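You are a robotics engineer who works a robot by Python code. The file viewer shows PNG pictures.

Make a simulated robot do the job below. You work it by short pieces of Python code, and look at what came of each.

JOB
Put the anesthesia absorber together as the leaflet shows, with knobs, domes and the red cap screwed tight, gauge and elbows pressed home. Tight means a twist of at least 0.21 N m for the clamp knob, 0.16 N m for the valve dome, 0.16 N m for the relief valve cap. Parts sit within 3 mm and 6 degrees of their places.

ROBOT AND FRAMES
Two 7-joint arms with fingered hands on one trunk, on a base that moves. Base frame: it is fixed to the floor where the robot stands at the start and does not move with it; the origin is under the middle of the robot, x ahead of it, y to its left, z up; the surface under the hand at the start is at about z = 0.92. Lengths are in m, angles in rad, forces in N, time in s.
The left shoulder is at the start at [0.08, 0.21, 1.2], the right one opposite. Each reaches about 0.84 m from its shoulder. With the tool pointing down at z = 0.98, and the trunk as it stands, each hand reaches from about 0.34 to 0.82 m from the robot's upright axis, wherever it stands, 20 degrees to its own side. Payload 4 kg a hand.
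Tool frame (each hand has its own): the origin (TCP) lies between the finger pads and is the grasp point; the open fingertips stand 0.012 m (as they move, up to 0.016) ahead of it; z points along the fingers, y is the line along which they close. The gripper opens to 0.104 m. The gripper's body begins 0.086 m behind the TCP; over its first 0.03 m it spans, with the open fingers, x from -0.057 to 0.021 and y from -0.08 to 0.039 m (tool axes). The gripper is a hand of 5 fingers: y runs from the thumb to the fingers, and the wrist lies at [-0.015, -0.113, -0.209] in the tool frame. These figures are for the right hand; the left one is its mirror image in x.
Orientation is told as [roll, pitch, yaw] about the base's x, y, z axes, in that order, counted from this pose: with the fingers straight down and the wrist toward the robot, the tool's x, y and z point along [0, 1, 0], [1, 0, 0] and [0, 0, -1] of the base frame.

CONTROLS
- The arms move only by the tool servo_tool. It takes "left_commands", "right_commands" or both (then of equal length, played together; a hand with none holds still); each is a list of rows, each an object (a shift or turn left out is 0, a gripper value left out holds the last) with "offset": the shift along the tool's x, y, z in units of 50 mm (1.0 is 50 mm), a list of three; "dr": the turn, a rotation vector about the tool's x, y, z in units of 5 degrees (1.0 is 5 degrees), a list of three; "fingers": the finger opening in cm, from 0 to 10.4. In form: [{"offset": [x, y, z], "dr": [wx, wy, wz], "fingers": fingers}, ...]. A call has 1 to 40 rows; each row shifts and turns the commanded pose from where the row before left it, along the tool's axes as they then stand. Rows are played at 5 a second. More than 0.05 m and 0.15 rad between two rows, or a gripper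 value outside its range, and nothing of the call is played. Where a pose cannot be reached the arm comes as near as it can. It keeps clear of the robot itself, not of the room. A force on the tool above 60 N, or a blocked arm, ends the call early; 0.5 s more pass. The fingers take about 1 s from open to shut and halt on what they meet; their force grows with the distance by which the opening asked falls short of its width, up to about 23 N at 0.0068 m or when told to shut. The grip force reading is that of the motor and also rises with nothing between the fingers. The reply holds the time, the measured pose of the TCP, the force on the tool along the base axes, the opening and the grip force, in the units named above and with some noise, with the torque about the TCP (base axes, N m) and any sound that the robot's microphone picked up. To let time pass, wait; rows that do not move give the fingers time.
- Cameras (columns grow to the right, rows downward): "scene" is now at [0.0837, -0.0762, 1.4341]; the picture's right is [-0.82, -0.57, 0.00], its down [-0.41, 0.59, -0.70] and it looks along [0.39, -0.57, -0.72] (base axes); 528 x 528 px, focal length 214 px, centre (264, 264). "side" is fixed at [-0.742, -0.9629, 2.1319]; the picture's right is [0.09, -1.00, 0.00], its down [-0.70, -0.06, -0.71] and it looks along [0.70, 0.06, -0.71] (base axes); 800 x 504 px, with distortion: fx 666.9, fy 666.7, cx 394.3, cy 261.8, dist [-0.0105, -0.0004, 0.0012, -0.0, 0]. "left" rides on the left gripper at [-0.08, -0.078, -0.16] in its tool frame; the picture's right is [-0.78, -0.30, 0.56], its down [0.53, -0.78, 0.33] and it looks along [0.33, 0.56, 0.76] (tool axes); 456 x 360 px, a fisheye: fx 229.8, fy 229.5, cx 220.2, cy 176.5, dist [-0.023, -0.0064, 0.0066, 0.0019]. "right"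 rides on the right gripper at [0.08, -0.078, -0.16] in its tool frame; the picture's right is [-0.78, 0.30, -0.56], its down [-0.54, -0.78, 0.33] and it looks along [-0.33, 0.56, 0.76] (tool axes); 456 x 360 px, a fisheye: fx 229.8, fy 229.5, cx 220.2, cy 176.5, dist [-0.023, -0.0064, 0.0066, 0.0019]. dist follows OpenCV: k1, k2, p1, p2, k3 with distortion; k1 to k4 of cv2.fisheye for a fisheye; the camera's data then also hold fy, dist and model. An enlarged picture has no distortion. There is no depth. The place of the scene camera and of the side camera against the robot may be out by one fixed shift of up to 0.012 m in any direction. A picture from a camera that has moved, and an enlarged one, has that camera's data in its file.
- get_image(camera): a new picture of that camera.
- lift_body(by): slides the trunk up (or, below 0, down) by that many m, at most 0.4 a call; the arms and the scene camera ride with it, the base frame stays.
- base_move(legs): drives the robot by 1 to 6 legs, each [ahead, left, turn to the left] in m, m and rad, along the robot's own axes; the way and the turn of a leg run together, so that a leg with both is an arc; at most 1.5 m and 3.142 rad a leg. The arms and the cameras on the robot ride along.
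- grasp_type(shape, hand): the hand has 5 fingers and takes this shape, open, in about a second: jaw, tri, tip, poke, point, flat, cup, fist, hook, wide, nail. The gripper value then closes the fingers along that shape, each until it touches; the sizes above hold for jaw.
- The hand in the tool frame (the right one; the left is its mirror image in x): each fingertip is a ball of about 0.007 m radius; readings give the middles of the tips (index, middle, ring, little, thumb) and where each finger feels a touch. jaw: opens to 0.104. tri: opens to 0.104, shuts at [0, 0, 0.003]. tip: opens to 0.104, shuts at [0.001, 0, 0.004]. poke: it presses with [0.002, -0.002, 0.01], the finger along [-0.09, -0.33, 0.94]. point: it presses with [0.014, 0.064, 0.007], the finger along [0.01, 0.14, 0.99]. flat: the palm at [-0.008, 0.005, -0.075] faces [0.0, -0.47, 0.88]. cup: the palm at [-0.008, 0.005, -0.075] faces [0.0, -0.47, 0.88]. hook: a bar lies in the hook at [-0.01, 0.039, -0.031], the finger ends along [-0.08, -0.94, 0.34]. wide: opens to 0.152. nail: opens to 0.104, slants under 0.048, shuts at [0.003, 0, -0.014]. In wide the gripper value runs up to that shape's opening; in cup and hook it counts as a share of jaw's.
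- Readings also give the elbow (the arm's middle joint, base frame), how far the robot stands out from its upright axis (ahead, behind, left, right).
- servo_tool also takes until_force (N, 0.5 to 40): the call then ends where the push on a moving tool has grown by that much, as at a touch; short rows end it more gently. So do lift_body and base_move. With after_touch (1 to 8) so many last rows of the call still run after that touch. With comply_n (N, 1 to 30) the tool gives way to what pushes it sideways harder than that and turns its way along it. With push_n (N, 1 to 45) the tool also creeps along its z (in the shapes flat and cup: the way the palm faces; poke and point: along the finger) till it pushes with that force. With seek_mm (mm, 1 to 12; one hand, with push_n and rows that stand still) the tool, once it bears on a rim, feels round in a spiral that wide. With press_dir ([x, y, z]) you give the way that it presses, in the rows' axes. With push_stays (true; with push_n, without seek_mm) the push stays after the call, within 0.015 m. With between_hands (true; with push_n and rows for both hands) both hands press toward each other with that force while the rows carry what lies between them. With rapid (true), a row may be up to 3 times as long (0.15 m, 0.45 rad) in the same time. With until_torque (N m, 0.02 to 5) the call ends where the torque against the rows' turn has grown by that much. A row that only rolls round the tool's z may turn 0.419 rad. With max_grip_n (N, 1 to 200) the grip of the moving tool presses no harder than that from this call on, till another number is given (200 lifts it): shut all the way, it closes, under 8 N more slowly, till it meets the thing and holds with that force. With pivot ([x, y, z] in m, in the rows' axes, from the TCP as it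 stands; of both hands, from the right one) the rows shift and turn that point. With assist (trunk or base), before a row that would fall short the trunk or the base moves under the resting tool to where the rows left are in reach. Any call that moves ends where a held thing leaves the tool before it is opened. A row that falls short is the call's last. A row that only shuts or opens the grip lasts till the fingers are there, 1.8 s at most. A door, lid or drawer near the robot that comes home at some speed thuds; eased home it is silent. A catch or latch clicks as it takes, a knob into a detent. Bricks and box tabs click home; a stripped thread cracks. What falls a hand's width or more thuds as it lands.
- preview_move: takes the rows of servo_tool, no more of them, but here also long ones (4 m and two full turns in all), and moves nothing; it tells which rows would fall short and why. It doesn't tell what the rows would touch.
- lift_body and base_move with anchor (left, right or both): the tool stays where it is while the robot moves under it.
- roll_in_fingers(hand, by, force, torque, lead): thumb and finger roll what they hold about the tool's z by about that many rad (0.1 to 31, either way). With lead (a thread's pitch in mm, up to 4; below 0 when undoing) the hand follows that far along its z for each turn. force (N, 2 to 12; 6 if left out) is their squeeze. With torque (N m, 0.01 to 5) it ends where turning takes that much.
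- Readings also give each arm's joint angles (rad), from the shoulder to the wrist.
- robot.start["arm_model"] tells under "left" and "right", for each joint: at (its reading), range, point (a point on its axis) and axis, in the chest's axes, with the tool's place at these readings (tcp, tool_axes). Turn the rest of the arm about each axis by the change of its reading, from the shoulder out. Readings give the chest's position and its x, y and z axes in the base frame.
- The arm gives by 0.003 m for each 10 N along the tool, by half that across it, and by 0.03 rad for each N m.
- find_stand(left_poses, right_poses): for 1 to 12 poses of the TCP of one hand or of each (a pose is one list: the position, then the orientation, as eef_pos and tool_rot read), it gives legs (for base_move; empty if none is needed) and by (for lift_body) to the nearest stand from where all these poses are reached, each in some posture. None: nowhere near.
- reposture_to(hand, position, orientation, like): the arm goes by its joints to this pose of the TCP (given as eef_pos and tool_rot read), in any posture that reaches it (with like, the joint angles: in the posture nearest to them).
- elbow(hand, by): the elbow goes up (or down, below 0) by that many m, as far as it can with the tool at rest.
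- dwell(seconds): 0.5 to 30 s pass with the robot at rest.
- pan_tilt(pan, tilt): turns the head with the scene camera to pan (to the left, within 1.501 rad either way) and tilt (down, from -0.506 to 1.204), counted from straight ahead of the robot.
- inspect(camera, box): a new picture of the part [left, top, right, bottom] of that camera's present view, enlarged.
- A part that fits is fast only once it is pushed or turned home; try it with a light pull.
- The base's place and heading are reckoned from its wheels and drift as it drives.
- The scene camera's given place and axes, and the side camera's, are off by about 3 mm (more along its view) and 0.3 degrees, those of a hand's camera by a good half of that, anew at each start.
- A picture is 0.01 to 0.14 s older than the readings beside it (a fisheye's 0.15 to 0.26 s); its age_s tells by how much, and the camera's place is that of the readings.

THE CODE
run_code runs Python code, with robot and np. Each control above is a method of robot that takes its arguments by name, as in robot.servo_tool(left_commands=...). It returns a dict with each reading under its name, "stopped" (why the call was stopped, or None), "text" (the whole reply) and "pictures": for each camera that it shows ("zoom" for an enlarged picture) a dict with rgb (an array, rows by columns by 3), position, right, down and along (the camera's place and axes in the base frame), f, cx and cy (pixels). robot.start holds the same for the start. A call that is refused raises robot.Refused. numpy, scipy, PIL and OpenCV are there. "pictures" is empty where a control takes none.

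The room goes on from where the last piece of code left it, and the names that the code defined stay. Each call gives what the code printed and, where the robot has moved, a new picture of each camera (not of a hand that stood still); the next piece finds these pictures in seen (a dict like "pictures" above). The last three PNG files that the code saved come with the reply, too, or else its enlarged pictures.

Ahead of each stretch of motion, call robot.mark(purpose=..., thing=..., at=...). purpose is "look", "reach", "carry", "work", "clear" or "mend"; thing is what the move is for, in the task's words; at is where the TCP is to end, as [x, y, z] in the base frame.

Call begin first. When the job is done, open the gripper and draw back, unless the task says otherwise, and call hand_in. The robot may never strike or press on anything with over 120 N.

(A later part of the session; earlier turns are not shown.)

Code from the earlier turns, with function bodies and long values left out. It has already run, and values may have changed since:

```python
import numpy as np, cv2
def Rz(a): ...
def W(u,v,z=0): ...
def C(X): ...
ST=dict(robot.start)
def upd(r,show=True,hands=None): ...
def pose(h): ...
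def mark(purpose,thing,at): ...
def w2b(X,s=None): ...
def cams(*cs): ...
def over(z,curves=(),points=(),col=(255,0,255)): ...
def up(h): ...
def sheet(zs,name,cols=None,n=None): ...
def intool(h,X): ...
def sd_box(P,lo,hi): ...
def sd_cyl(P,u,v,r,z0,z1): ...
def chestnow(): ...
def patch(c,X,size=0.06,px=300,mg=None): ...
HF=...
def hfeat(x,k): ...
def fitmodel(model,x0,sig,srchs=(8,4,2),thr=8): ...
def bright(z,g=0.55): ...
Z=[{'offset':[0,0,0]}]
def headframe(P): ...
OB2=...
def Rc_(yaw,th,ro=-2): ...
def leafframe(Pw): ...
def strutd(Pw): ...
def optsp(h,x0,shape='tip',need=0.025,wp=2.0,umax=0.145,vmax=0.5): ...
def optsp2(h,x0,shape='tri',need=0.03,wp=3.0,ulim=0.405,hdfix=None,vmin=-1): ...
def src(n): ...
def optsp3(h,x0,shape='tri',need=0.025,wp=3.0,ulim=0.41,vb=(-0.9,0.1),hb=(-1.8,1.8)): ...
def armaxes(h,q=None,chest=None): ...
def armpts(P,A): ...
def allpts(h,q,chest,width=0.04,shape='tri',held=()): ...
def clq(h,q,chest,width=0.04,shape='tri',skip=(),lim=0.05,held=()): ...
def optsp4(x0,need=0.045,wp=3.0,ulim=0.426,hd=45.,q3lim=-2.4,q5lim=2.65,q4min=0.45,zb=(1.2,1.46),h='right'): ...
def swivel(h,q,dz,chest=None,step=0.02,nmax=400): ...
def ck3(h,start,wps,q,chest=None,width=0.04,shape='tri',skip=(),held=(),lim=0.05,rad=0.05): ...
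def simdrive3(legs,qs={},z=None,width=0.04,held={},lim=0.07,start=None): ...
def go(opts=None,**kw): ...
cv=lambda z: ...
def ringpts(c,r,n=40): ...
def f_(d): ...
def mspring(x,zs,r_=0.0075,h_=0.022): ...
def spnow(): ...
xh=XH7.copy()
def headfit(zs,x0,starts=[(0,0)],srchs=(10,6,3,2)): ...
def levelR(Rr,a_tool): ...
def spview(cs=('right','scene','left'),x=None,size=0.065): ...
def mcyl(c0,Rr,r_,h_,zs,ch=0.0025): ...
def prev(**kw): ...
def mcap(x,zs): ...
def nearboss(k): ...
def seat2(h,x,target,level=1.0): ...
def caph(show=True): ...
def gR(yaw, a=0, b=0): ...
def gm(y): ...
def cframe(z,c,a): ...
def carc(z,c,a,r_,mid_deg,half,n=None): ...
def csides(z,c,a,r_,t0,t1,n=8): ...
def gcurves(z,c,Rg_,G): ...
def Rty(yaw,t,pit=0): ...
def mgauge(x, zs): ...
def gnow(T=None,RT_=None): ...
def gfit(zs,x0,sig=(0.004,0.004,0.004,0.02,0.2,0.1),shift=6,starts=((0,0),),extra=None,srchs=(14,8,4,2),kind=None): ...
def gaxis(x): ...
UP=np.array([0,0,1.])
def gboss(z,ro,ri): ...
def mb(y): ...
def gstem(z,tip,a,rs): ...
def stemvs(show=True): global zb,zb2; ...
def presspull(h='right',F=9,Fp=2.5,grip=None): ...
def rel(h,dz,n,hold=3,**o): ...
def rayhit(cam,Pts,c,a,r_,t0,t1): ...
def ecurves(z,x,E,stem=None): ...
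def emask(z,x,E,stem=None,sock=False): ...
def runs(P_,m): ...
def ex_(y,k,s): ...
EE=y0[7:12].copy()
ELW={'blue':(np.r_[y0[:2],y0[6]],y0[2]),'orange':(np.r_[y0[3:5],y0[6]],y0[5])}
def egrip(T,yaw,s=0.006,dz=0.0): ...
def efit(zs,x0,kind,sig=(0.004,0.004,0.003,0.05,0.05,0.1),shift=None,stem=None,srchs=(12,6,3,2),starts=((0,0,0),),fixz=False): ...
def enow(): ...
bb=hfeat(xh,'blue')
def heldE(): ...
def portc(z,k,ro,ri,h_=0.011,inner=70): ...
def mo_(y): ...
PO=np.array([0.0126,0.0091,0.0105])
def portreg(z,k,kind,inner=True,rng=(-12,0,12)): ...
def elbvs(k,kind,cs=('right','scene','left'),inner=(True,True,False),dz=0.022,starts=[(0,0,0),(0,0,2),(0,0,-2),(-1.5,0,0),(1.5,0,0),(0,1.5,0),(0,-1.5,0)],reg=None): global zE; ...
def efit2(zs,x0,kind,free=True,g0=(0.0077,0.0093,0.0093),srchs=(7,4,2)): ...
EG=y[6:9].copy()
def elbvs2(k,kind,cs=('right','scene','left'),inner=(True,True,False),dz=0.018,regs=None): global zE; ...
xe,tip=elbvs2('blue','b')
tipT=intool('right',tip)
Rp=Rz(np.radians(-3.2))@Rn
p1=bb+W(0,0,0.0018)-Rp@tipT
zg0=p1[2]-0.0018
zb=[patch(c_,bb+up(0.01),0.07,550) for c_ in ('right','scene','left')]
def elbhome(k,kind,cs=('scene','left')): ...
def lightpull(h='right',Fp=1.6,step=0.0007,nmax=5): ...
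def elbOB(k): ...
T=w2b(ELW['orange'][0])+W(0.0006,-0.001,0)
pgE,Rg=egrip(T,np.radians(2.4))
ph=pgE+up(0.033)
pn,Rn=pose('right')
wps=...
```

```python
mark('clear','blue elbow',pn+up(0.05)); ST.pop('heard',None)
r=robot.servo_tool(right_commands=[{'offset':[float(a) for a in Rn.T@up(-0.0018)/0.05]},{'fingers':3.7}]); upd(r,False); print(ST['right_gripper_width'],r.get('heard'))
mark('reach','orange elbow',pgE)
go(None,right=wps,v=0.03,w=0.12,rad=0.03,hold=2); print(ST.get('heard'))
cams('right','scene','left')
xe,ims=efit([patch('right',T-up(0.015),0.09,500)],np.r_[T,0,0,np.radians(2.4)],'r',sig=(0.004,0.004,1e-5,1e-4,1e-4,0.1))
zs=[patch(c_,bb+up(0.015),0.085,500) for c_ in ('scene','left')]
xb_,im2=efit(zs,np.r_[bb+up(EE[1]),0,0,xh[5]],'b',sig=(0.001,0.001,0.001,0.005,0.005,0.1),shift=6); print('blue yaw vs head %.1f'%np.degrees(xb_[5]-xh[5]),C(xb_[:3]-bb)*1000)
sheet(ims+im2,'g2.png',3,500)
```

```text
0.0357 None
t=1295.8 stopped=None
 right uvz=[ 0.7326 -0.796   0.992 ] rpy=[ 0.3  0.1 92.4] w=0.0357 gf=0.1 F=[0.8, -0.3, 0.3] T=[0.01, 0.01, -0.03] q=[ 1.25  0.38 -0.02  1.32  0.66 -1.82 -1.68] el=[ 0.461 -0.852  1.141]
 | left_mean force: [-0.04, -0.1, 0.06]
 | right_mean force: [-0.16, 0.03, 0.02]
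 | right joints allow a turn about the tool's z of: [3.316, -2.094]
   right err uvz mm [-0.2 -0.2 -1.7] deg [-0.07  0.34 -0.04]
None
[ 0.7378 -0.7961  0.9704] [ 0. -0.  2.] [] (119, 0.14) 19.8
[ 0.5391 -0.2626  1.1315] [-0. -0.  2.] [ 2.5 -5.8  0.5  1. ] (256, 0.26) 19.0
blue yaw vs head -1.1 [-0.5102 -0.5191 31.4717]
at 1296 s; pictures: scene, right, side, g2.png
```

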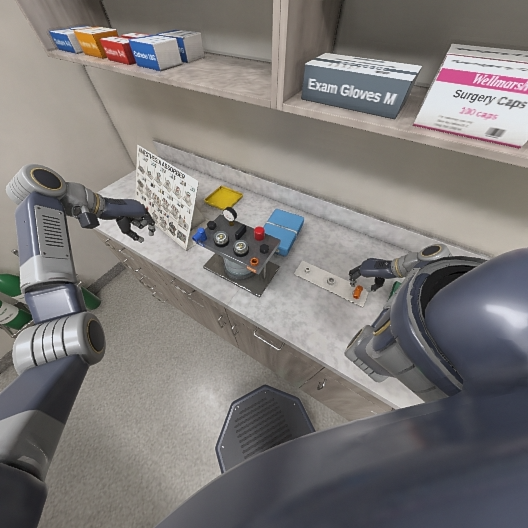

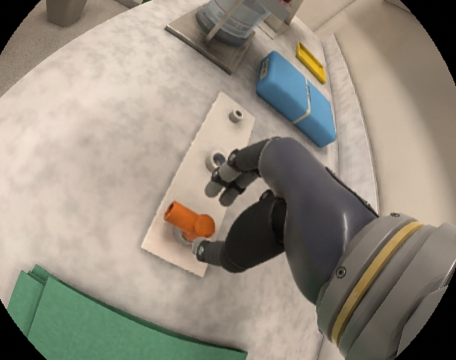

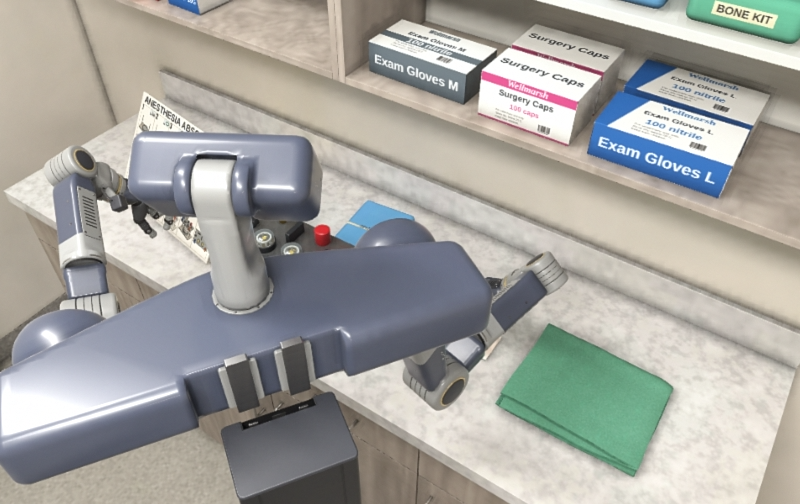

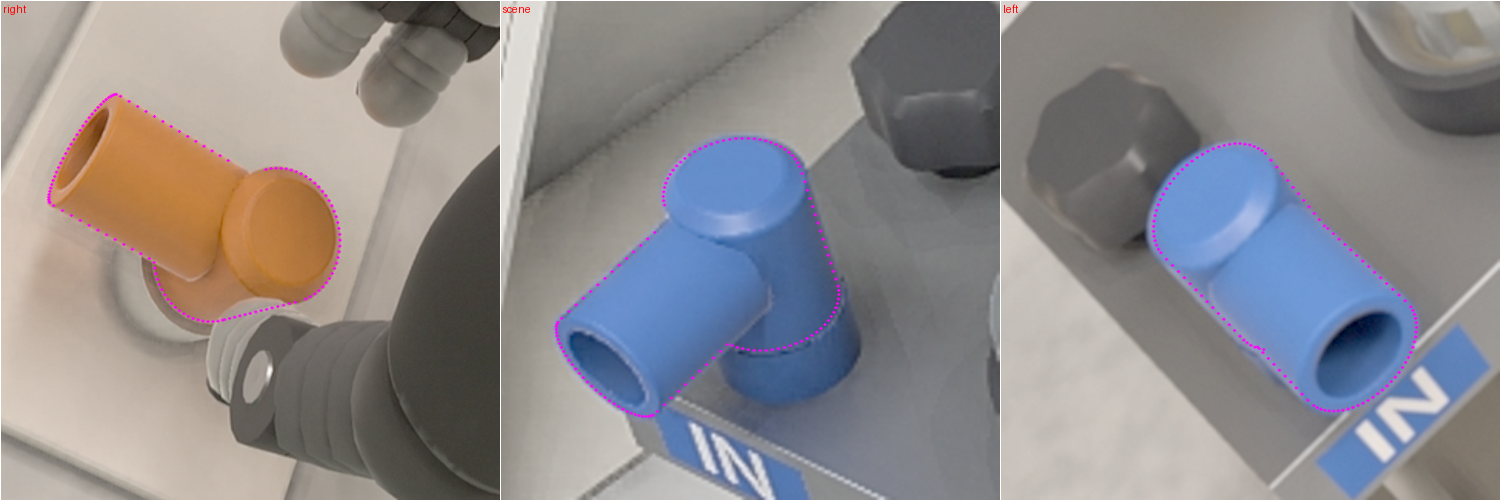

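```python
T=W(0.7378,-0.7960,0.9704); ye=np.radians(2.3); pgE,Rg=egrip(T,ye)
go({'until_force':3.5},right=[(pgE+up(0.024),Rg),(pgE,Rg)],v=0.008,rad=0.004,hold=2)
if ST['stopped'] is None:
    r=robot.servo_tool(right_commands=[{'fingers':0}],max_grip_n=10); upd(r,hands=['right']); print(ST['right_fingertips'])
    eT=intool('right',T); eRT=pose('right')[1].T@gR(ye); print(eT)
    pn,Rn=pose('right'); mark('carry','orange elbow',hfeat(xh,'orange')+up(0.02))
    go({'until_force':7},right=[(pn+up(0.033),Rn)],v=0.006,hold=1)
cams('right','scene'); x=enow()
zz=[patch(c_,x[:3]-up(0.018),0.09,550) for c_ in ('right','scene')]
xe,ims=efit(zz,x,'r',shift=4,sig=(0.002,0.002,0.002,0.05,0.05,0.1)); sheet(ims,'g2.png',2,550); print(intool('right',xe[:3]))
pn,Rn=pose('right'); eT=intool('right',xe[:3]); eRT=Rn.T@gR(xe[5],xe[3]*0.5,xe[4]*0.5); ob=hfeat(xh,'orange')
Rp=gR(xh[5])@eRT.T; ph=ob+up(0.049)-Rp@eT; OB2.pop('elbO',None)
wps=[(pn+W(-0.02,0.03,0.06),Rc_(85,0,0)),(W(0.62,-0.60,1.15),Rc_(78,0,0)),(ph+W(0.006,-0.012,0.03),Rp),(ph,Rp)]
q=ck3('right',(pn,Rn),wps,np.array(ST['right_joint angles']),width=0.02,held=heldE(),lim=0.05,rad=0.035,skip=('can','counter','board'))
prev(right=wps,v=0.03,w=0.12,rad=0.035); print(ph)
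```

```text
t=1297.9 stopped=None
 right uvz=[ 0.7308 -0.7944  0.9599] rpy=[-0.1 -0.2 92.4] w=0.0357 gf=0.1 F=[0.0, 0.7, 0.3] T=[0.0, -0.02, 0.02] q=[ 1.25  0.36 -0.02  1.24  0.65 -1.74 -1.74] el=[ 0.457 -0.852  1.14 ]
 | left_mean force: [-0.03, -0.36, 0.27]
 | right_mean force: [-0.01, -0.1, -0.4]
 | right joints allow a turn about the tool's z of: [4.887, -1.92]
   right err uvz mm [-0.9  1.1 -0.8] deg [ 0.18 -0.11  0.06]
t=1299.4 stopped=None
 right uvz=[ 0.7308 -0.7944  0.96  ] rpy=[-0.1 -0.2 92.4] w=0.0139 gf=7.6 F=[-0.5, 0.3, 0.4] T=[0.03, -0.01, 0.0] q=[ 1.25  0.36 -0.02  1.24  0.65 -1.74 -1.74] el=[ 0.457 -0.852  1.14 ]
 | left_mean force: [-0.14, 0.04, 0.21]
 | right_mean force: [-0.18, 0.17, 0.12]
 | right_touch: [[0.0087, 0.0082, 0.0043], [-0.0079, 0.01, 0.0041], -, -, [-0.0012, -0.0119, 0.0026]]
 | right joints allow a turn about the tool's z of: [4.887, -1.92]
[[0.009, 0.0139, 0.0038], [-0.0083, 0.0158, 0.0038], [-0.0252, -0.0068, -0.059], [-0.0361, -0.0081, -0.0654], [-0.0003, -0.018, 0.0026]]
[-0.007  -0.0019 -0.0104]
t=1301.5 stopped=None
 right uvz=[ 0.7315 -0.796   0.9938] rpy=[-0.1 -0.2 92.4] w=0.0144 gf=6.8 F=[0.2, 0.6, -0.8] T=[-0.04, 0.01, 0.01] q=[ 1.24  0.37 -0.01  1.34  0.66 -1.82 -1.68] el=[ 0.459 -0.85   1.144]
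 | right_touch: [[0.0092, 0.0083, 0.0035], [-0.0078, 0.01, 0.004], -, -, [-0.0009, -0.0123, 0.0028]]
 | right joints allow a turn about the tool's z of: [3.316, -2.094]
   right err uvz mm [ 0.8 -1.6  0.8] deg [ 0. -0.  0.]
[ 0.7392 -0.7966  1.002 ] [-1.1  1.1  5.3] [-0.1  3.2 -3.9 -0.5] (195, 0.19) 13.8
[-0.0076 -0.0009 -0.0082]
right ikerr 0.0000 q [ 0.45  0.4  -0.41  1.89  0.48 -1.65 -0.37] min [ 0.45  0.25 -0.41  1.33  0.48 -1.89 -1.68] max [ 1.24  0.45 -0.01  2.05  0.69 -1.65 -0.36] [('b_orange', (0.005, 'held', 0.97)), ('head', (0.016, 'held', 0.97)), ('b_seatR', (0.02, 'tips', 0.97)), ('knobR', (0.03, 'held', 0.91)), ('rodR', (0.048, 'held', 0.97))]
every row is in reach
right fingertips at the last pose, as now bent (base frame): [[0.243, -0.659, 1.135], [0.26, -0.666, 1.135], [0.264, -0.692, 1.204], [0.274, -0.697, 1.209], [0.236, -0.689, 1.136]]
[ 0.2443 -0.6755  1.14  ]
at 1302 s; pictures: scene, right, side, g2.png
```

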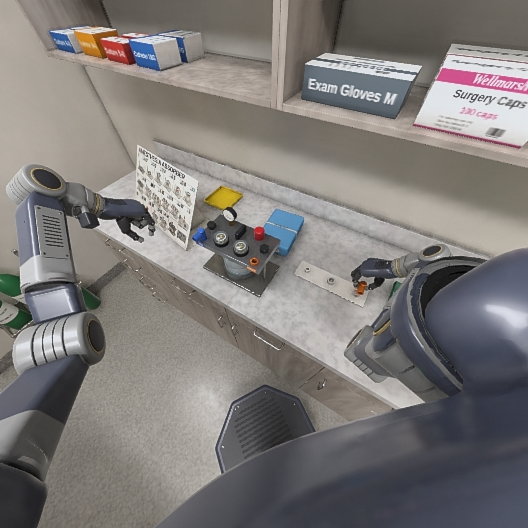

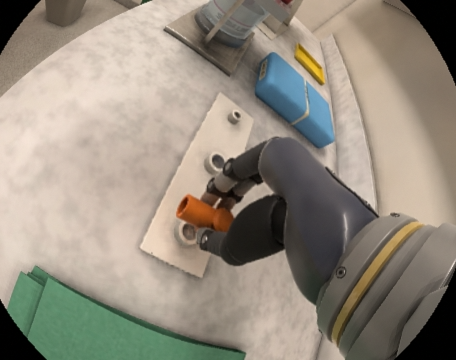

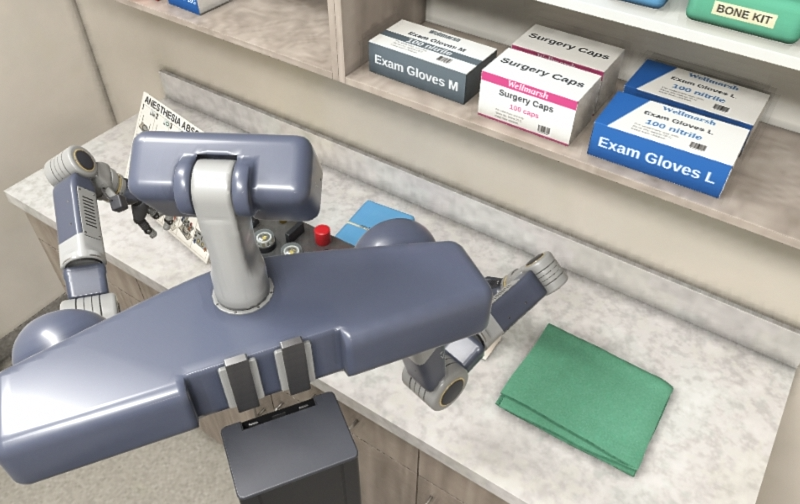

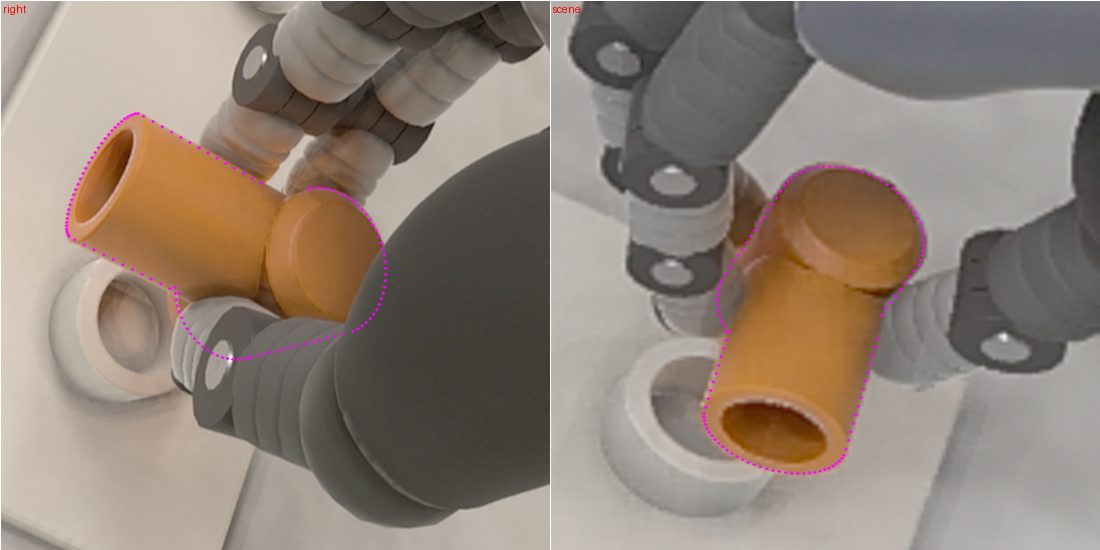

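```python
tipT=eT+eRT@np.array([0,0,-(EE[1]+EG[2])])
go(None,right=wps,v=0.03,w=0.12,rad=0.035,hold=3)
xe,tip=elbvs2('orange','r',inner=(True,True,True),dz=0.022)
```

```text
t=1306.5 stopped=None
 right uvz=[ 0.5437 -0.4686  1.1388] rpy=[-0.6 -0.7 90.2] w=0.0156 gf=9.7 F=[0.8, -0.2, 0.3] T=[-0.02, 0.01, 0.02] q=[ 0.45  0.39 -0.42  1.9   0.48 -1.64 -0.38] el=[ 0.456 -0.786  1.145]
 | left_mean force: [-0.15, -0.25, -0.18]
 | right_mean force: [0.12, 0.05, -0.13]
 | right_touch: [[0.0093, 0.0081, 0.0046], [-0.0086, 0.0109, 0.0042], -, -, [-0.0009, -0.012, 0.003]]
 | right joints allow a turn about the tool's z of: [4.014, -3.142]
   right err uvz mm [ 0.3  1.2 -1.2] deg [ 0.05  0.04 -0.02]
  shift right [ 5.9 -6.1] (54, 0.16) 18.9
  shift scene [-0.4 -8.4] (57, 0.13) 14.2
  shift left [ 0.5 10.1] (76, 0.08) 10.0
[ 0.55  -0.47   1.147] [0.  0.2 3.9] [] (251, 0.16) 8.3
[ 0.5504 -0.4697  1.1468] [-1.3  0.6  4.6] [0.0079 0.0086 0.0092] (484, 0.25)
tip vs port [-0.9  0.1  8.6] predicted [0.3 1.2 8.8] yaw vs head 1.5
at 1307 s; pictures: scene, right, side, g2.png
```

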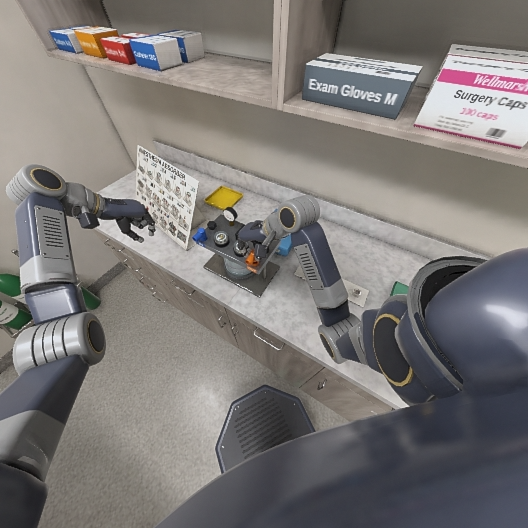

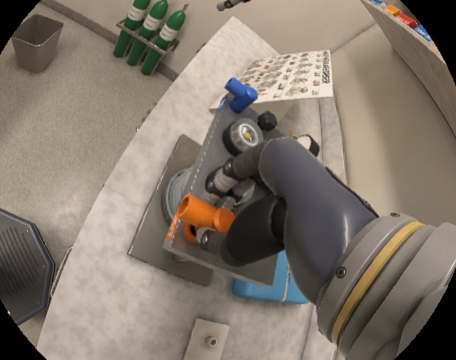

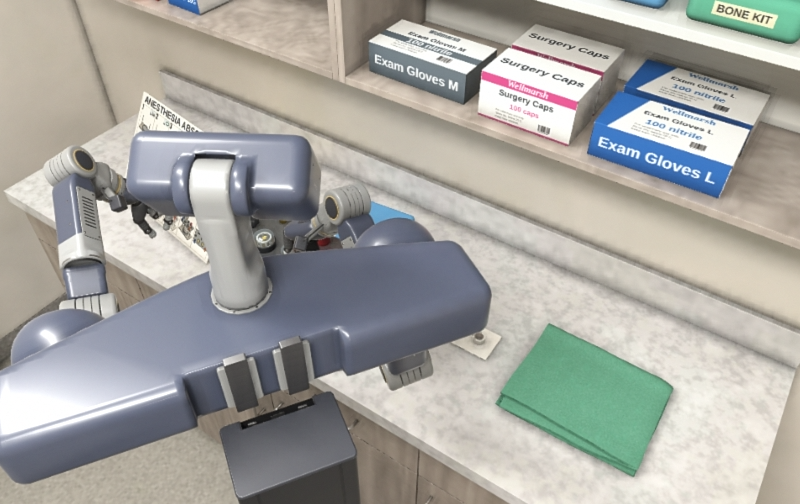

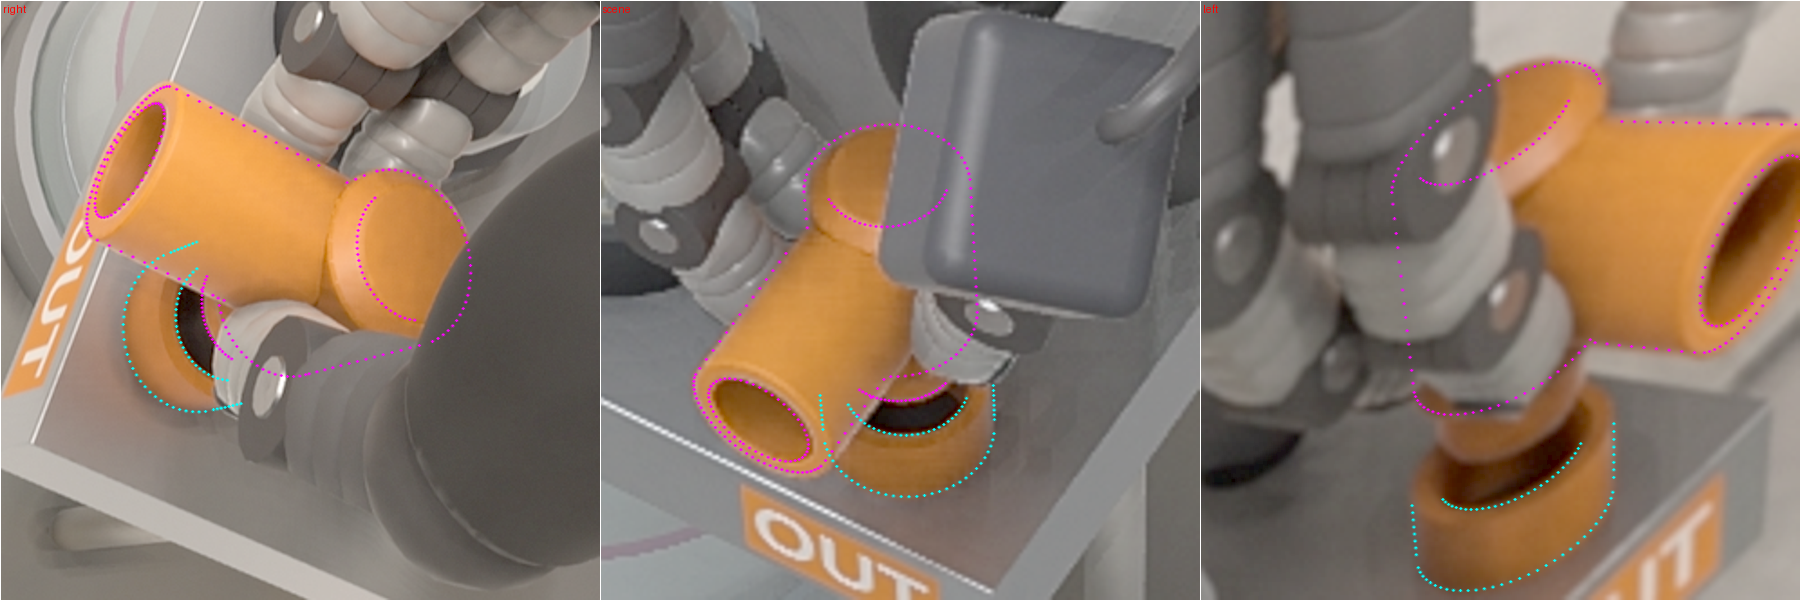

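```python
pn,Rn=pose('right'); eT=intool('right',xe[:3]); eRT=Rn.T@gR(xe[5],xe[3],xe[4]); tipT=intool('right',tip)
Rp=gR(xh[5]+np.radians(0.5),xe[3]*0.4,xe[4]*0.4)@eRT.T; p1=ob+up(0.003)-Rp@tipT
go({'until_force':3},right=[(p1+up(0.002),Rp),(p1,Rp)],v=0.004,rad=0.002,hold=3)
xe,tip=elbvs2('orange','r',inner=(True,True,True),dz=0.018)
```

```text
t=1307.7 stopped=None
 right uvz=[ 0.5444 -0.4701  1.1333] rpy=[-1.1 -1.5 89.3] w=0.0157 gf=9.7 F=[0.9, 0.5, 0.5] T=[-0.03, -0.02, -0.03] q=[ 0.46  0.36 -0.42  1.91  0.46 -1.6  -0.39] el=[ 0.451 -0.792  1.142]
 | left_mean force: [-0.04, -0.31, 0.06]
 | right_mean force: [0.04, 0.01, -0.25]
 | right_touch: [[0.008, 0.0089, 0.0042], [-0.0078, 0.0095, 0.0047], -, -, [-0.0003, -0.0123, 0.0028]]
 | right joints allow a turn about the tool's z of: [1.571, -3.142]
   right err uvz mm [-0.  -1.1  0.1] deg [-0.01 -0.08  0.17]
  shift right [ 6.8 -5.6] (39, 0.15) 13.0
  shift scene [-1.6 -9.1] (43, 0.11) 9.3
  shift left [ 1.7 11.3] (76, 0.06) 8.8
[ 0.5506 -0.4717  1.1411] [-0.5  0.4  0.3] [] (242, 0.18) 8.4
[ 0.5506 -0.4718  1.141 ] [-1.3 -0.2  0.3] [0.0079 0.0086 0.0092] (467, 0.23)
tip vs port [-0.2 -1.9  2.8] predicted [ 0.  -1.1  3.1] yaw vs head -2.8
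at 1308 s; pictures: scene, right, side, g2.png
```

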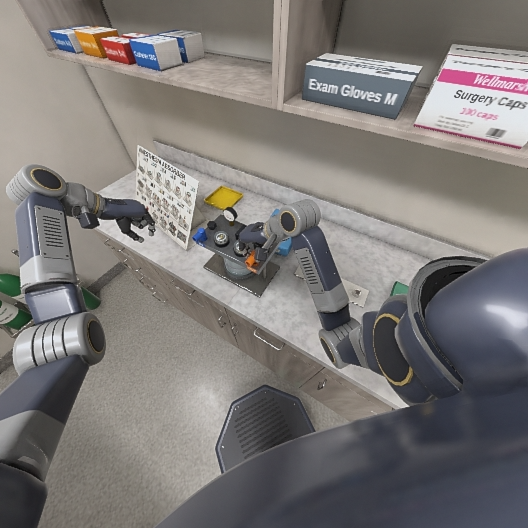

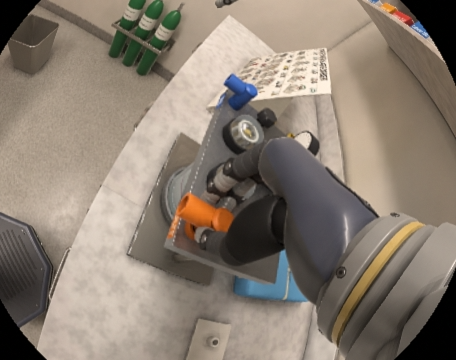

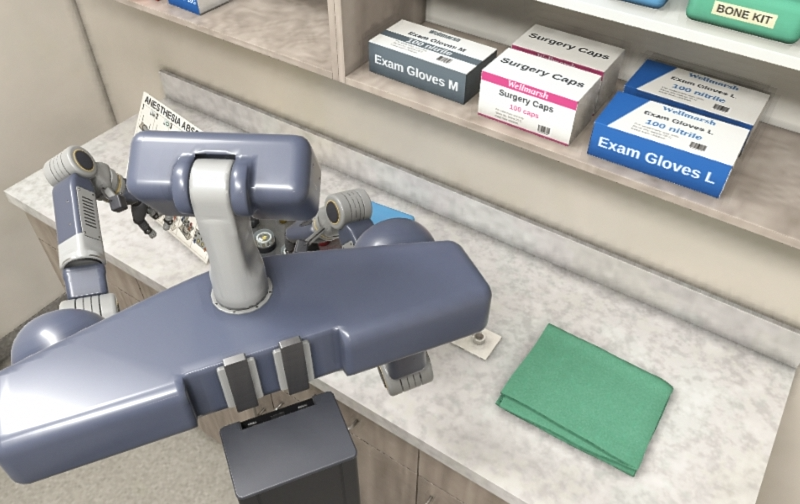

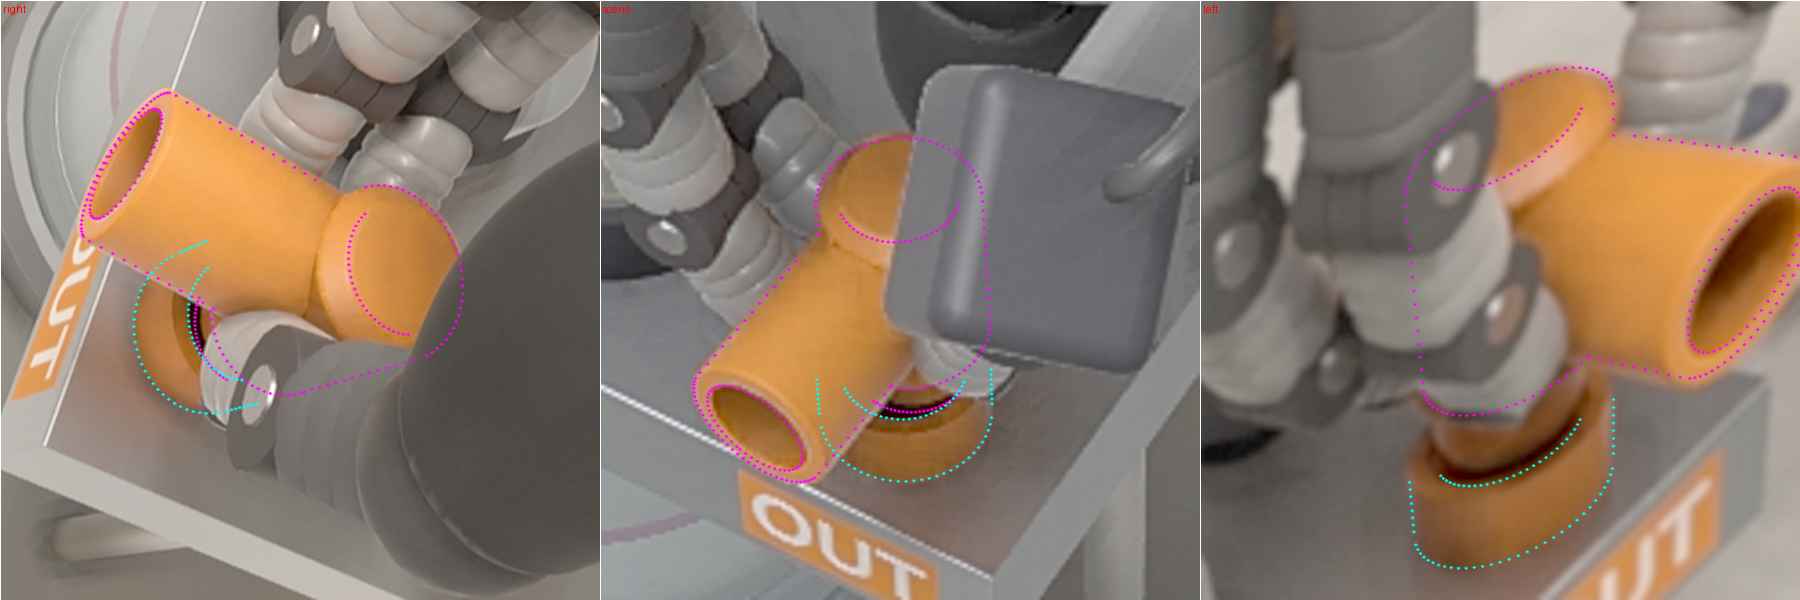

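```python
cams('right','scene','left'); zs=[portreg(patch(c_,ob+up(0.001),0.04,600),'orange','r',True,rng=(-24,-12,0,12,24)) for c_ in ('right','scene','left')]
def sc_(z,t): 
    cs=[carc(z,t,UP,0.0087,{'right':0,'scene':0,'left':0}[z['cam']],{'right':30,'scene':35,'left':75}[z['cam']],20)]
    return cs+(csides(z,t,UP,0.0087,0.001,0.005,6) if z['cam']=='left' else [])
for s in [(0,0,2.8),(0.5,0.5,2.3),(0,-1.5,2.8)]:
    t,q=fitmodel(lambda t:[(z,P_) for z in zs for P_ in sc_(z,t)],ob+W(*s)/1000,[0.002]*3,srchs=(12,6,3),thr=2); print(C(t-ob)*1000,q)
    if s==(0,0,2.8): t0_=t
sheet([over(over(bright(z),portc(z,'orange',*PO),col=(0,255,255)),sc_(z,t0_)) for z in zs],'g2.png',3,600)
```

```text
shift right [ 15.8 -14.2] (37, 0.11) 6.5
  shift scene [  1.7 -17.2] (39, 0.09) 5.1
  shift left [ 0.2 24.3] (28, 0.02) 2.9
[ 0.5474 -0.4202  2.6115] (60, 0.15)
[ 0.7277 -0.1505  2.12  ] (62, 0.15)
[ 1.5294 -1.7773  1.9945] (53, 0.23)
at 1308 s; pictures: g2.png
```

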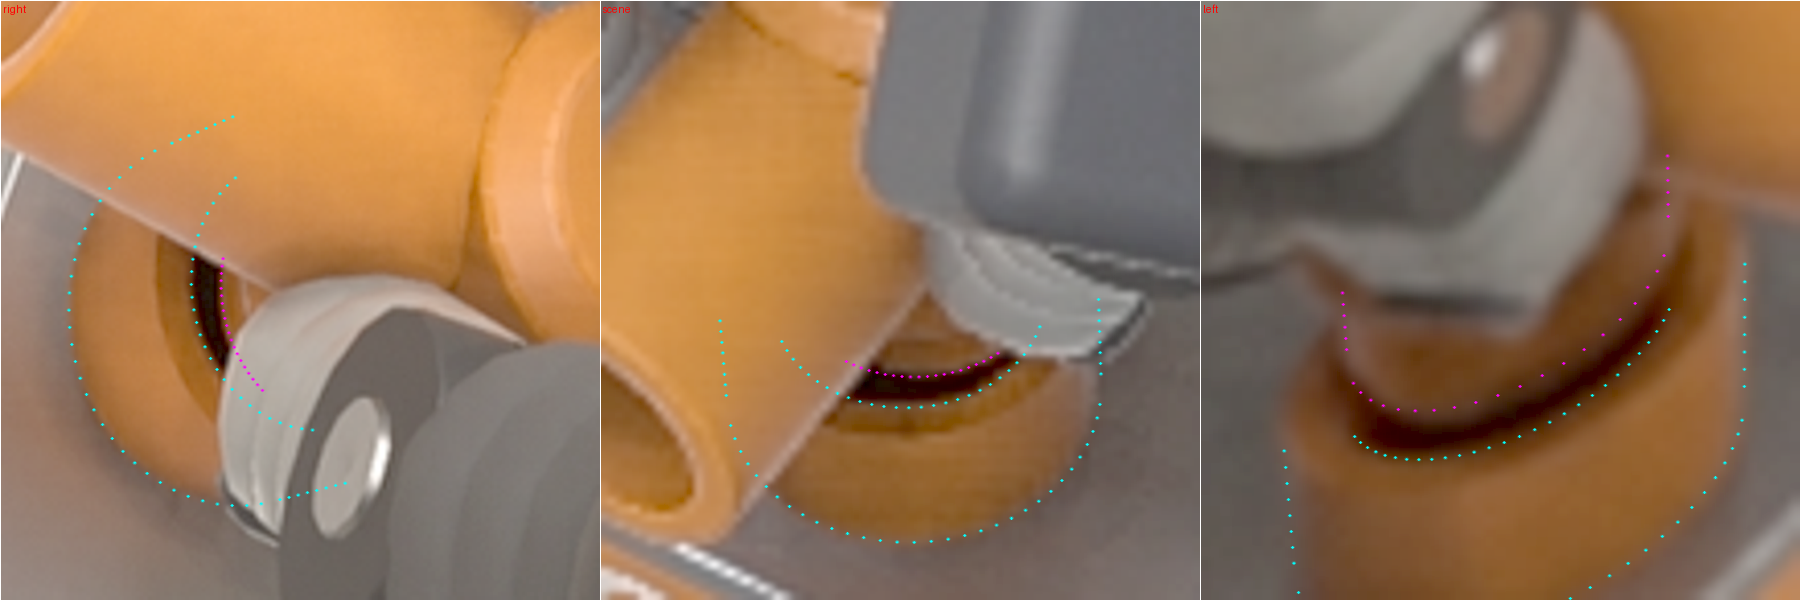

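```python
pn,Rn=pose('right'); tipT=intool('right',ob+W(0.0004,-0.0006,0.0025)); Rp=Rz(np.radians(2.0))@Rn; ST.pop('heard',None)
p1=ob+W(0,0,0.0012)-Rp@tipT; zg0=p1[2]-0.0012
go({'until_force':5.5},right=[(p1,Rp),(p1-up(0.014),Rp)],v=0.002,w=0.03,rad=0.0005,hold=2)
print('depth mm',(zg0-pose('right')[0][2])*1000,ST.get('heard'))
elbhome('orange','r',('right','scene','left'))
```

```text
t=1310.3 stopped=stopped in row 10 (right hand): the force on the tool changed by as much as was asked; the commanded pose now lies on the row's line, as far along as the tool got
 right uvz=[ 0.5428 -0.4679  1.124 ] rpy=[-1.  -1.5 91.1] w=0.0157 gf=9.8 F=[-2.7, 1.6, 0.4] T=[-0.02, 0.02, -0.03] q=[ 0.47  0.34 -0.42  1.88  0.48 -1.58 -0.43] el=[ 0.447 -0.794  1.142]
 | right_touch: [[0.0083, 0.0071, 0.0051], [-0.0086, 0.0097, 0.0039], -, -, [-0.002, -0.0118, 0.0029]]
 | right joints allow a turn about the tool's z of: [1.571, -3.142]
 | heard: snap
   right err uvz mm [-1.2  1.8  6. ] deg [ 0.05  0.12 -0.22]
depth mm 6.799999999999917 snap
[ 0.5507 -0.4698  1.1306] [-0.   0.   3.1] [ 7.5 -2.6  0.6 -4.2  7.   3.4] (243, 0.17) 8.8
yaw vs head 0.0
at 1310 s; pictures: scene, right, side, g2.png
```

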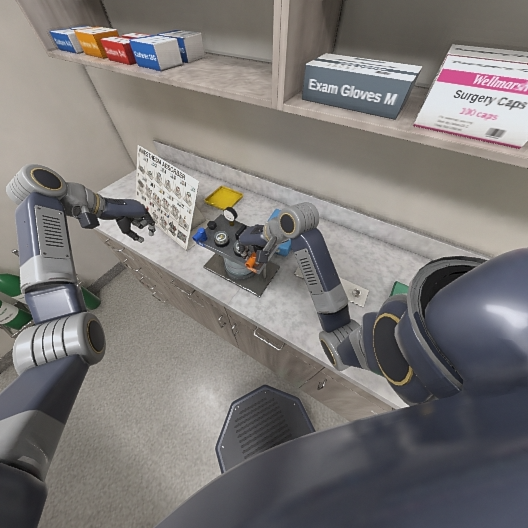

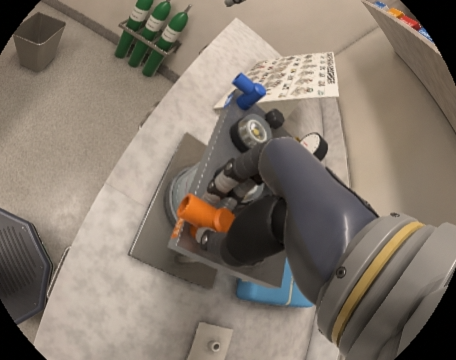

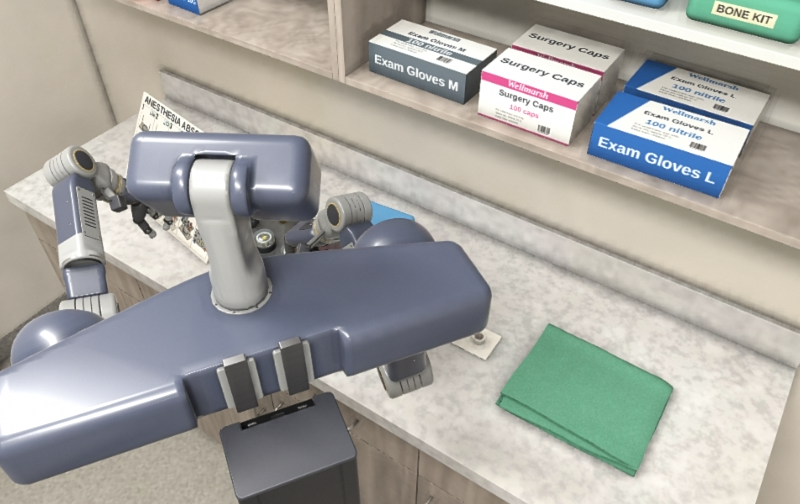

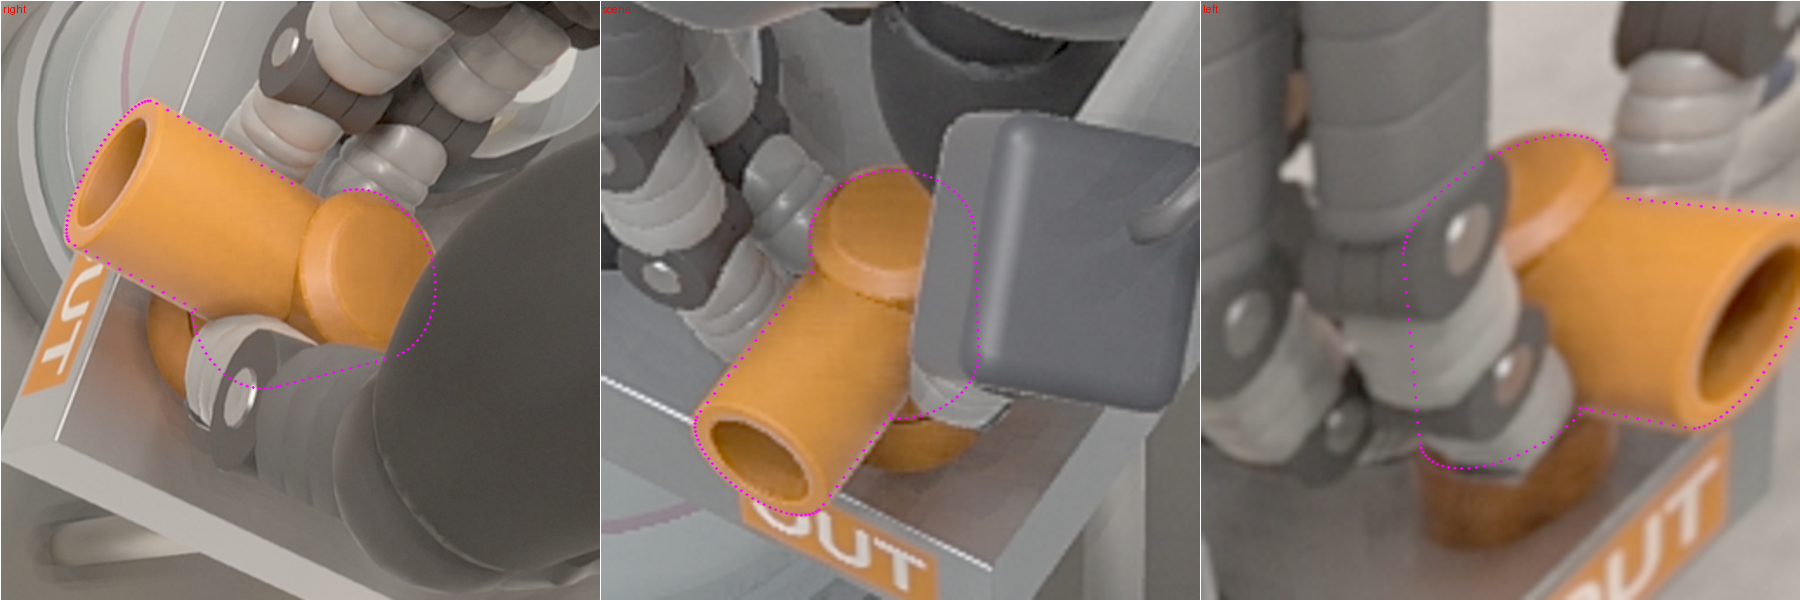

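```python
mark('work','orange elbow',pose('right')[0]); r=lightpull()
print(clq('right',np.array(ST['right_joint angles']),chestnow(),0.032,lim=0.02))
cams('right','scene','left'); sheet([bright(patch(c_,ob+W(0,0.02,0.015),0.12,600)) for c_ in ('right','scene','left')],'g2.png',3,600)
```

```text
pull [-1.32, 1.16, 0.0] dz 0.3 None
 pull [-2.4, 1.73, -0.6] dz 0.3 None
 pull [-1.35, 0.44, -0.09] dz 1.6 pop
{'b_seatR': (0.005, 'index'), 'b_orange': (0.015, 'tips')}
at 1313 s; pictures: scene, side, g2.png
```

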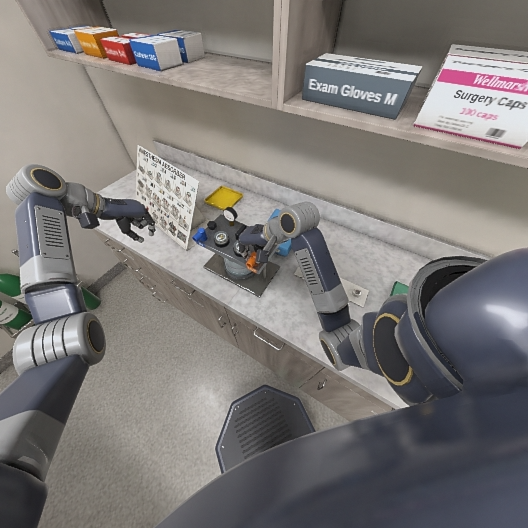

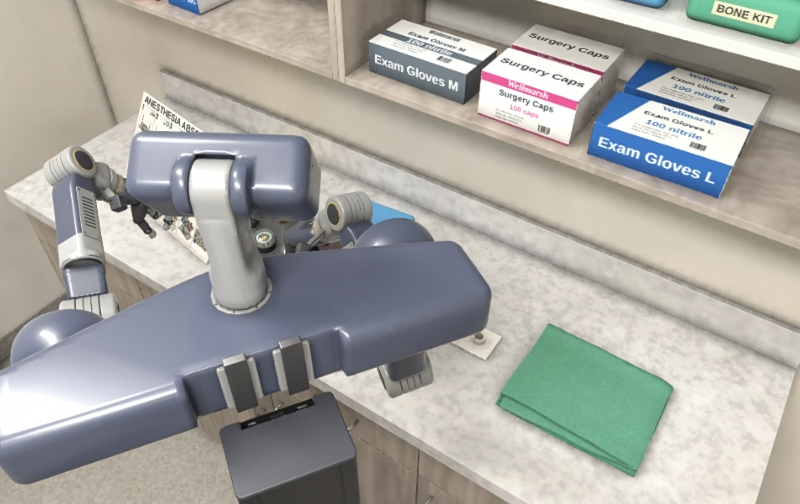

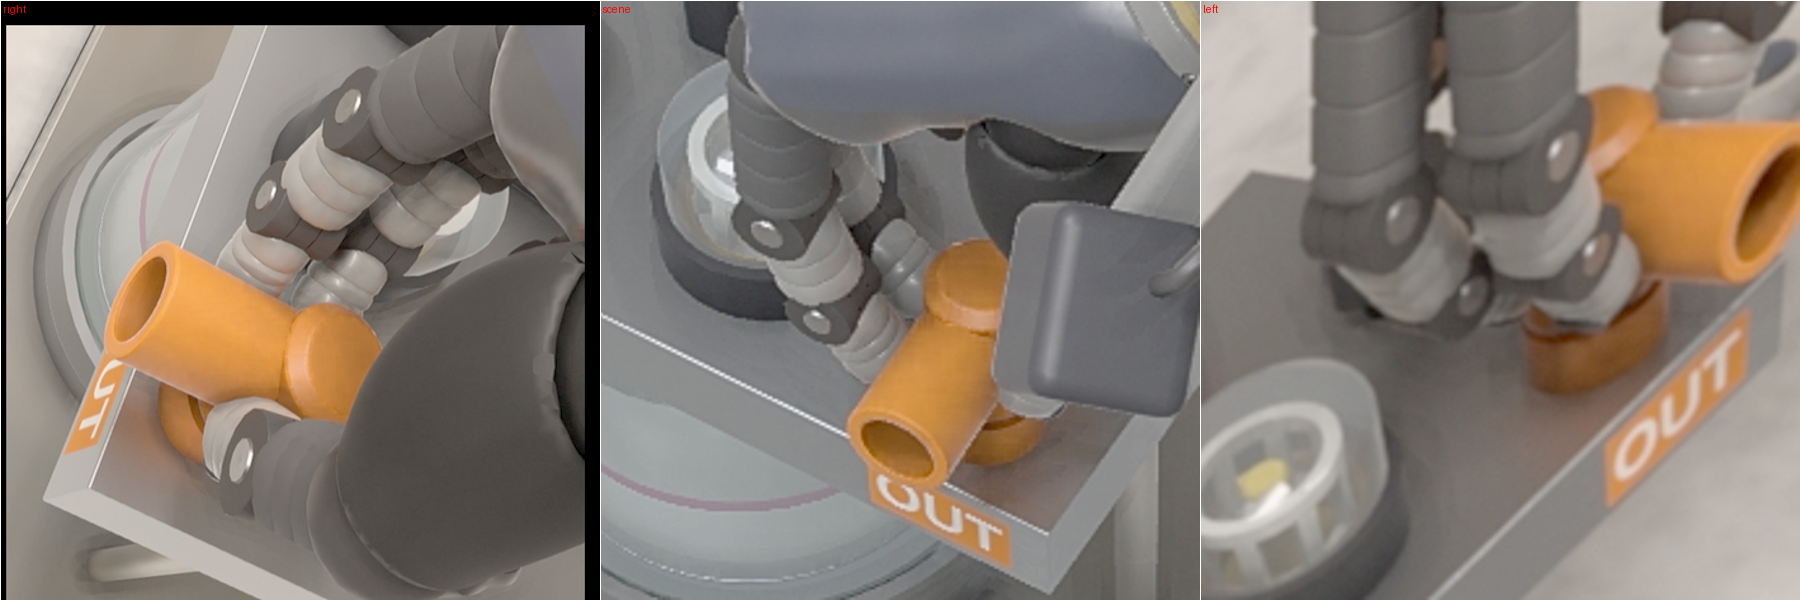

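```python
mark('mend','orange elbow',pose('right')[0]-up(0.002))
r=rel('right',0.009,4,hold=3); print(r.get('heard'))
xe,tip=elbvs2('orange','r',inner=(True,True,True),dz=0.018)
zs=[portreg(patch(c_,ob+up(0.001),0.04,600),'orange','r',True,rng=(-24,-12,0,12,24)) for c_ in ('right','scene','left')]
for s in [(0,0,2.8),(0.8,0.5,3.5),(0,1,3)]:
    t,q=fitmodel(lambda t:[(z,P_) for z in zs for P_ in sc_(z,t)],ob+W(*s)/1000,[0.002]*3,srchs=(12,6,3),thr=2); print(C(t-ob)*1000,q)
    if s==(0,0,2.8): t0_=t
sheet([over(over(bright(z),portc(z,'orange',*PO),col=(0,255,255)),sc_(z,t0_)) for z in zs],'g3.png',3,600)
```

```text
t=1314.5 stopped=None
 right uvz=[ 0.5426 -0.4696  1.1341] rpy=[-0.9 -1.3 91.1] w=0.0159 gf=10.0 F=[0.2, -0.5, 0.9] T=[0.01, 0.0, -0.03] q=[ 0.46  0.36 -0.42  1.9   0.48 -1.61 -0.41] el=[ 0.452 -0.79   1.145]
 | left_mean force: [0.17, 0.04, -0.1]
 | right_mean force: [0.12, 0.03, -0.43]
 | right_touch: [[0.0092, 0.0072, 0.0036], [-0.0093, 0.0104, 0.0039], -, -, [-0.0013, -0.0115, 0.0033]]
 | right joints allow a turn about the tool's z of: [1.571, -3.142]
None
  shift right [ 8.4 -7.6] (44, 0.22) 14.2
  shift scene [  1.3 -10. ] (54, 0.19) 11.3
  shift left [1.3 9.8] (76, 0.07) 8.3
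[ 0.5513 -0.4704  1.1416] [-0.8  0.5  6.9] [] (231, 0.14) 8.0
[ 0.5518 -0.47    1.1412] [-1.2  0.9  7.9] [0.0079 0.0086 0.0092] (457, 0.19)
tip vs port [ 0.2 -0.1  3. ] predicted [-1.5 -0.   3.3] yaw vs head 4.8
  shift right [ 18.6 -18. ] (42, 0.1) 6.7
  shift scene [  7.3 -21.5] (41, 0.1) 5.7
  shift left [10.6 14.5] (27, 0.04) 3.1
[0.0749 0.9746 2.3562] (58, 0.15)
[1.3062 0.3259 2.4894] (52, 0.14)
[1.1887 0.803  1.8921] (62, 0.16)
at 1315 s; pictures: scene, right, side, g2.png, g3.png
```

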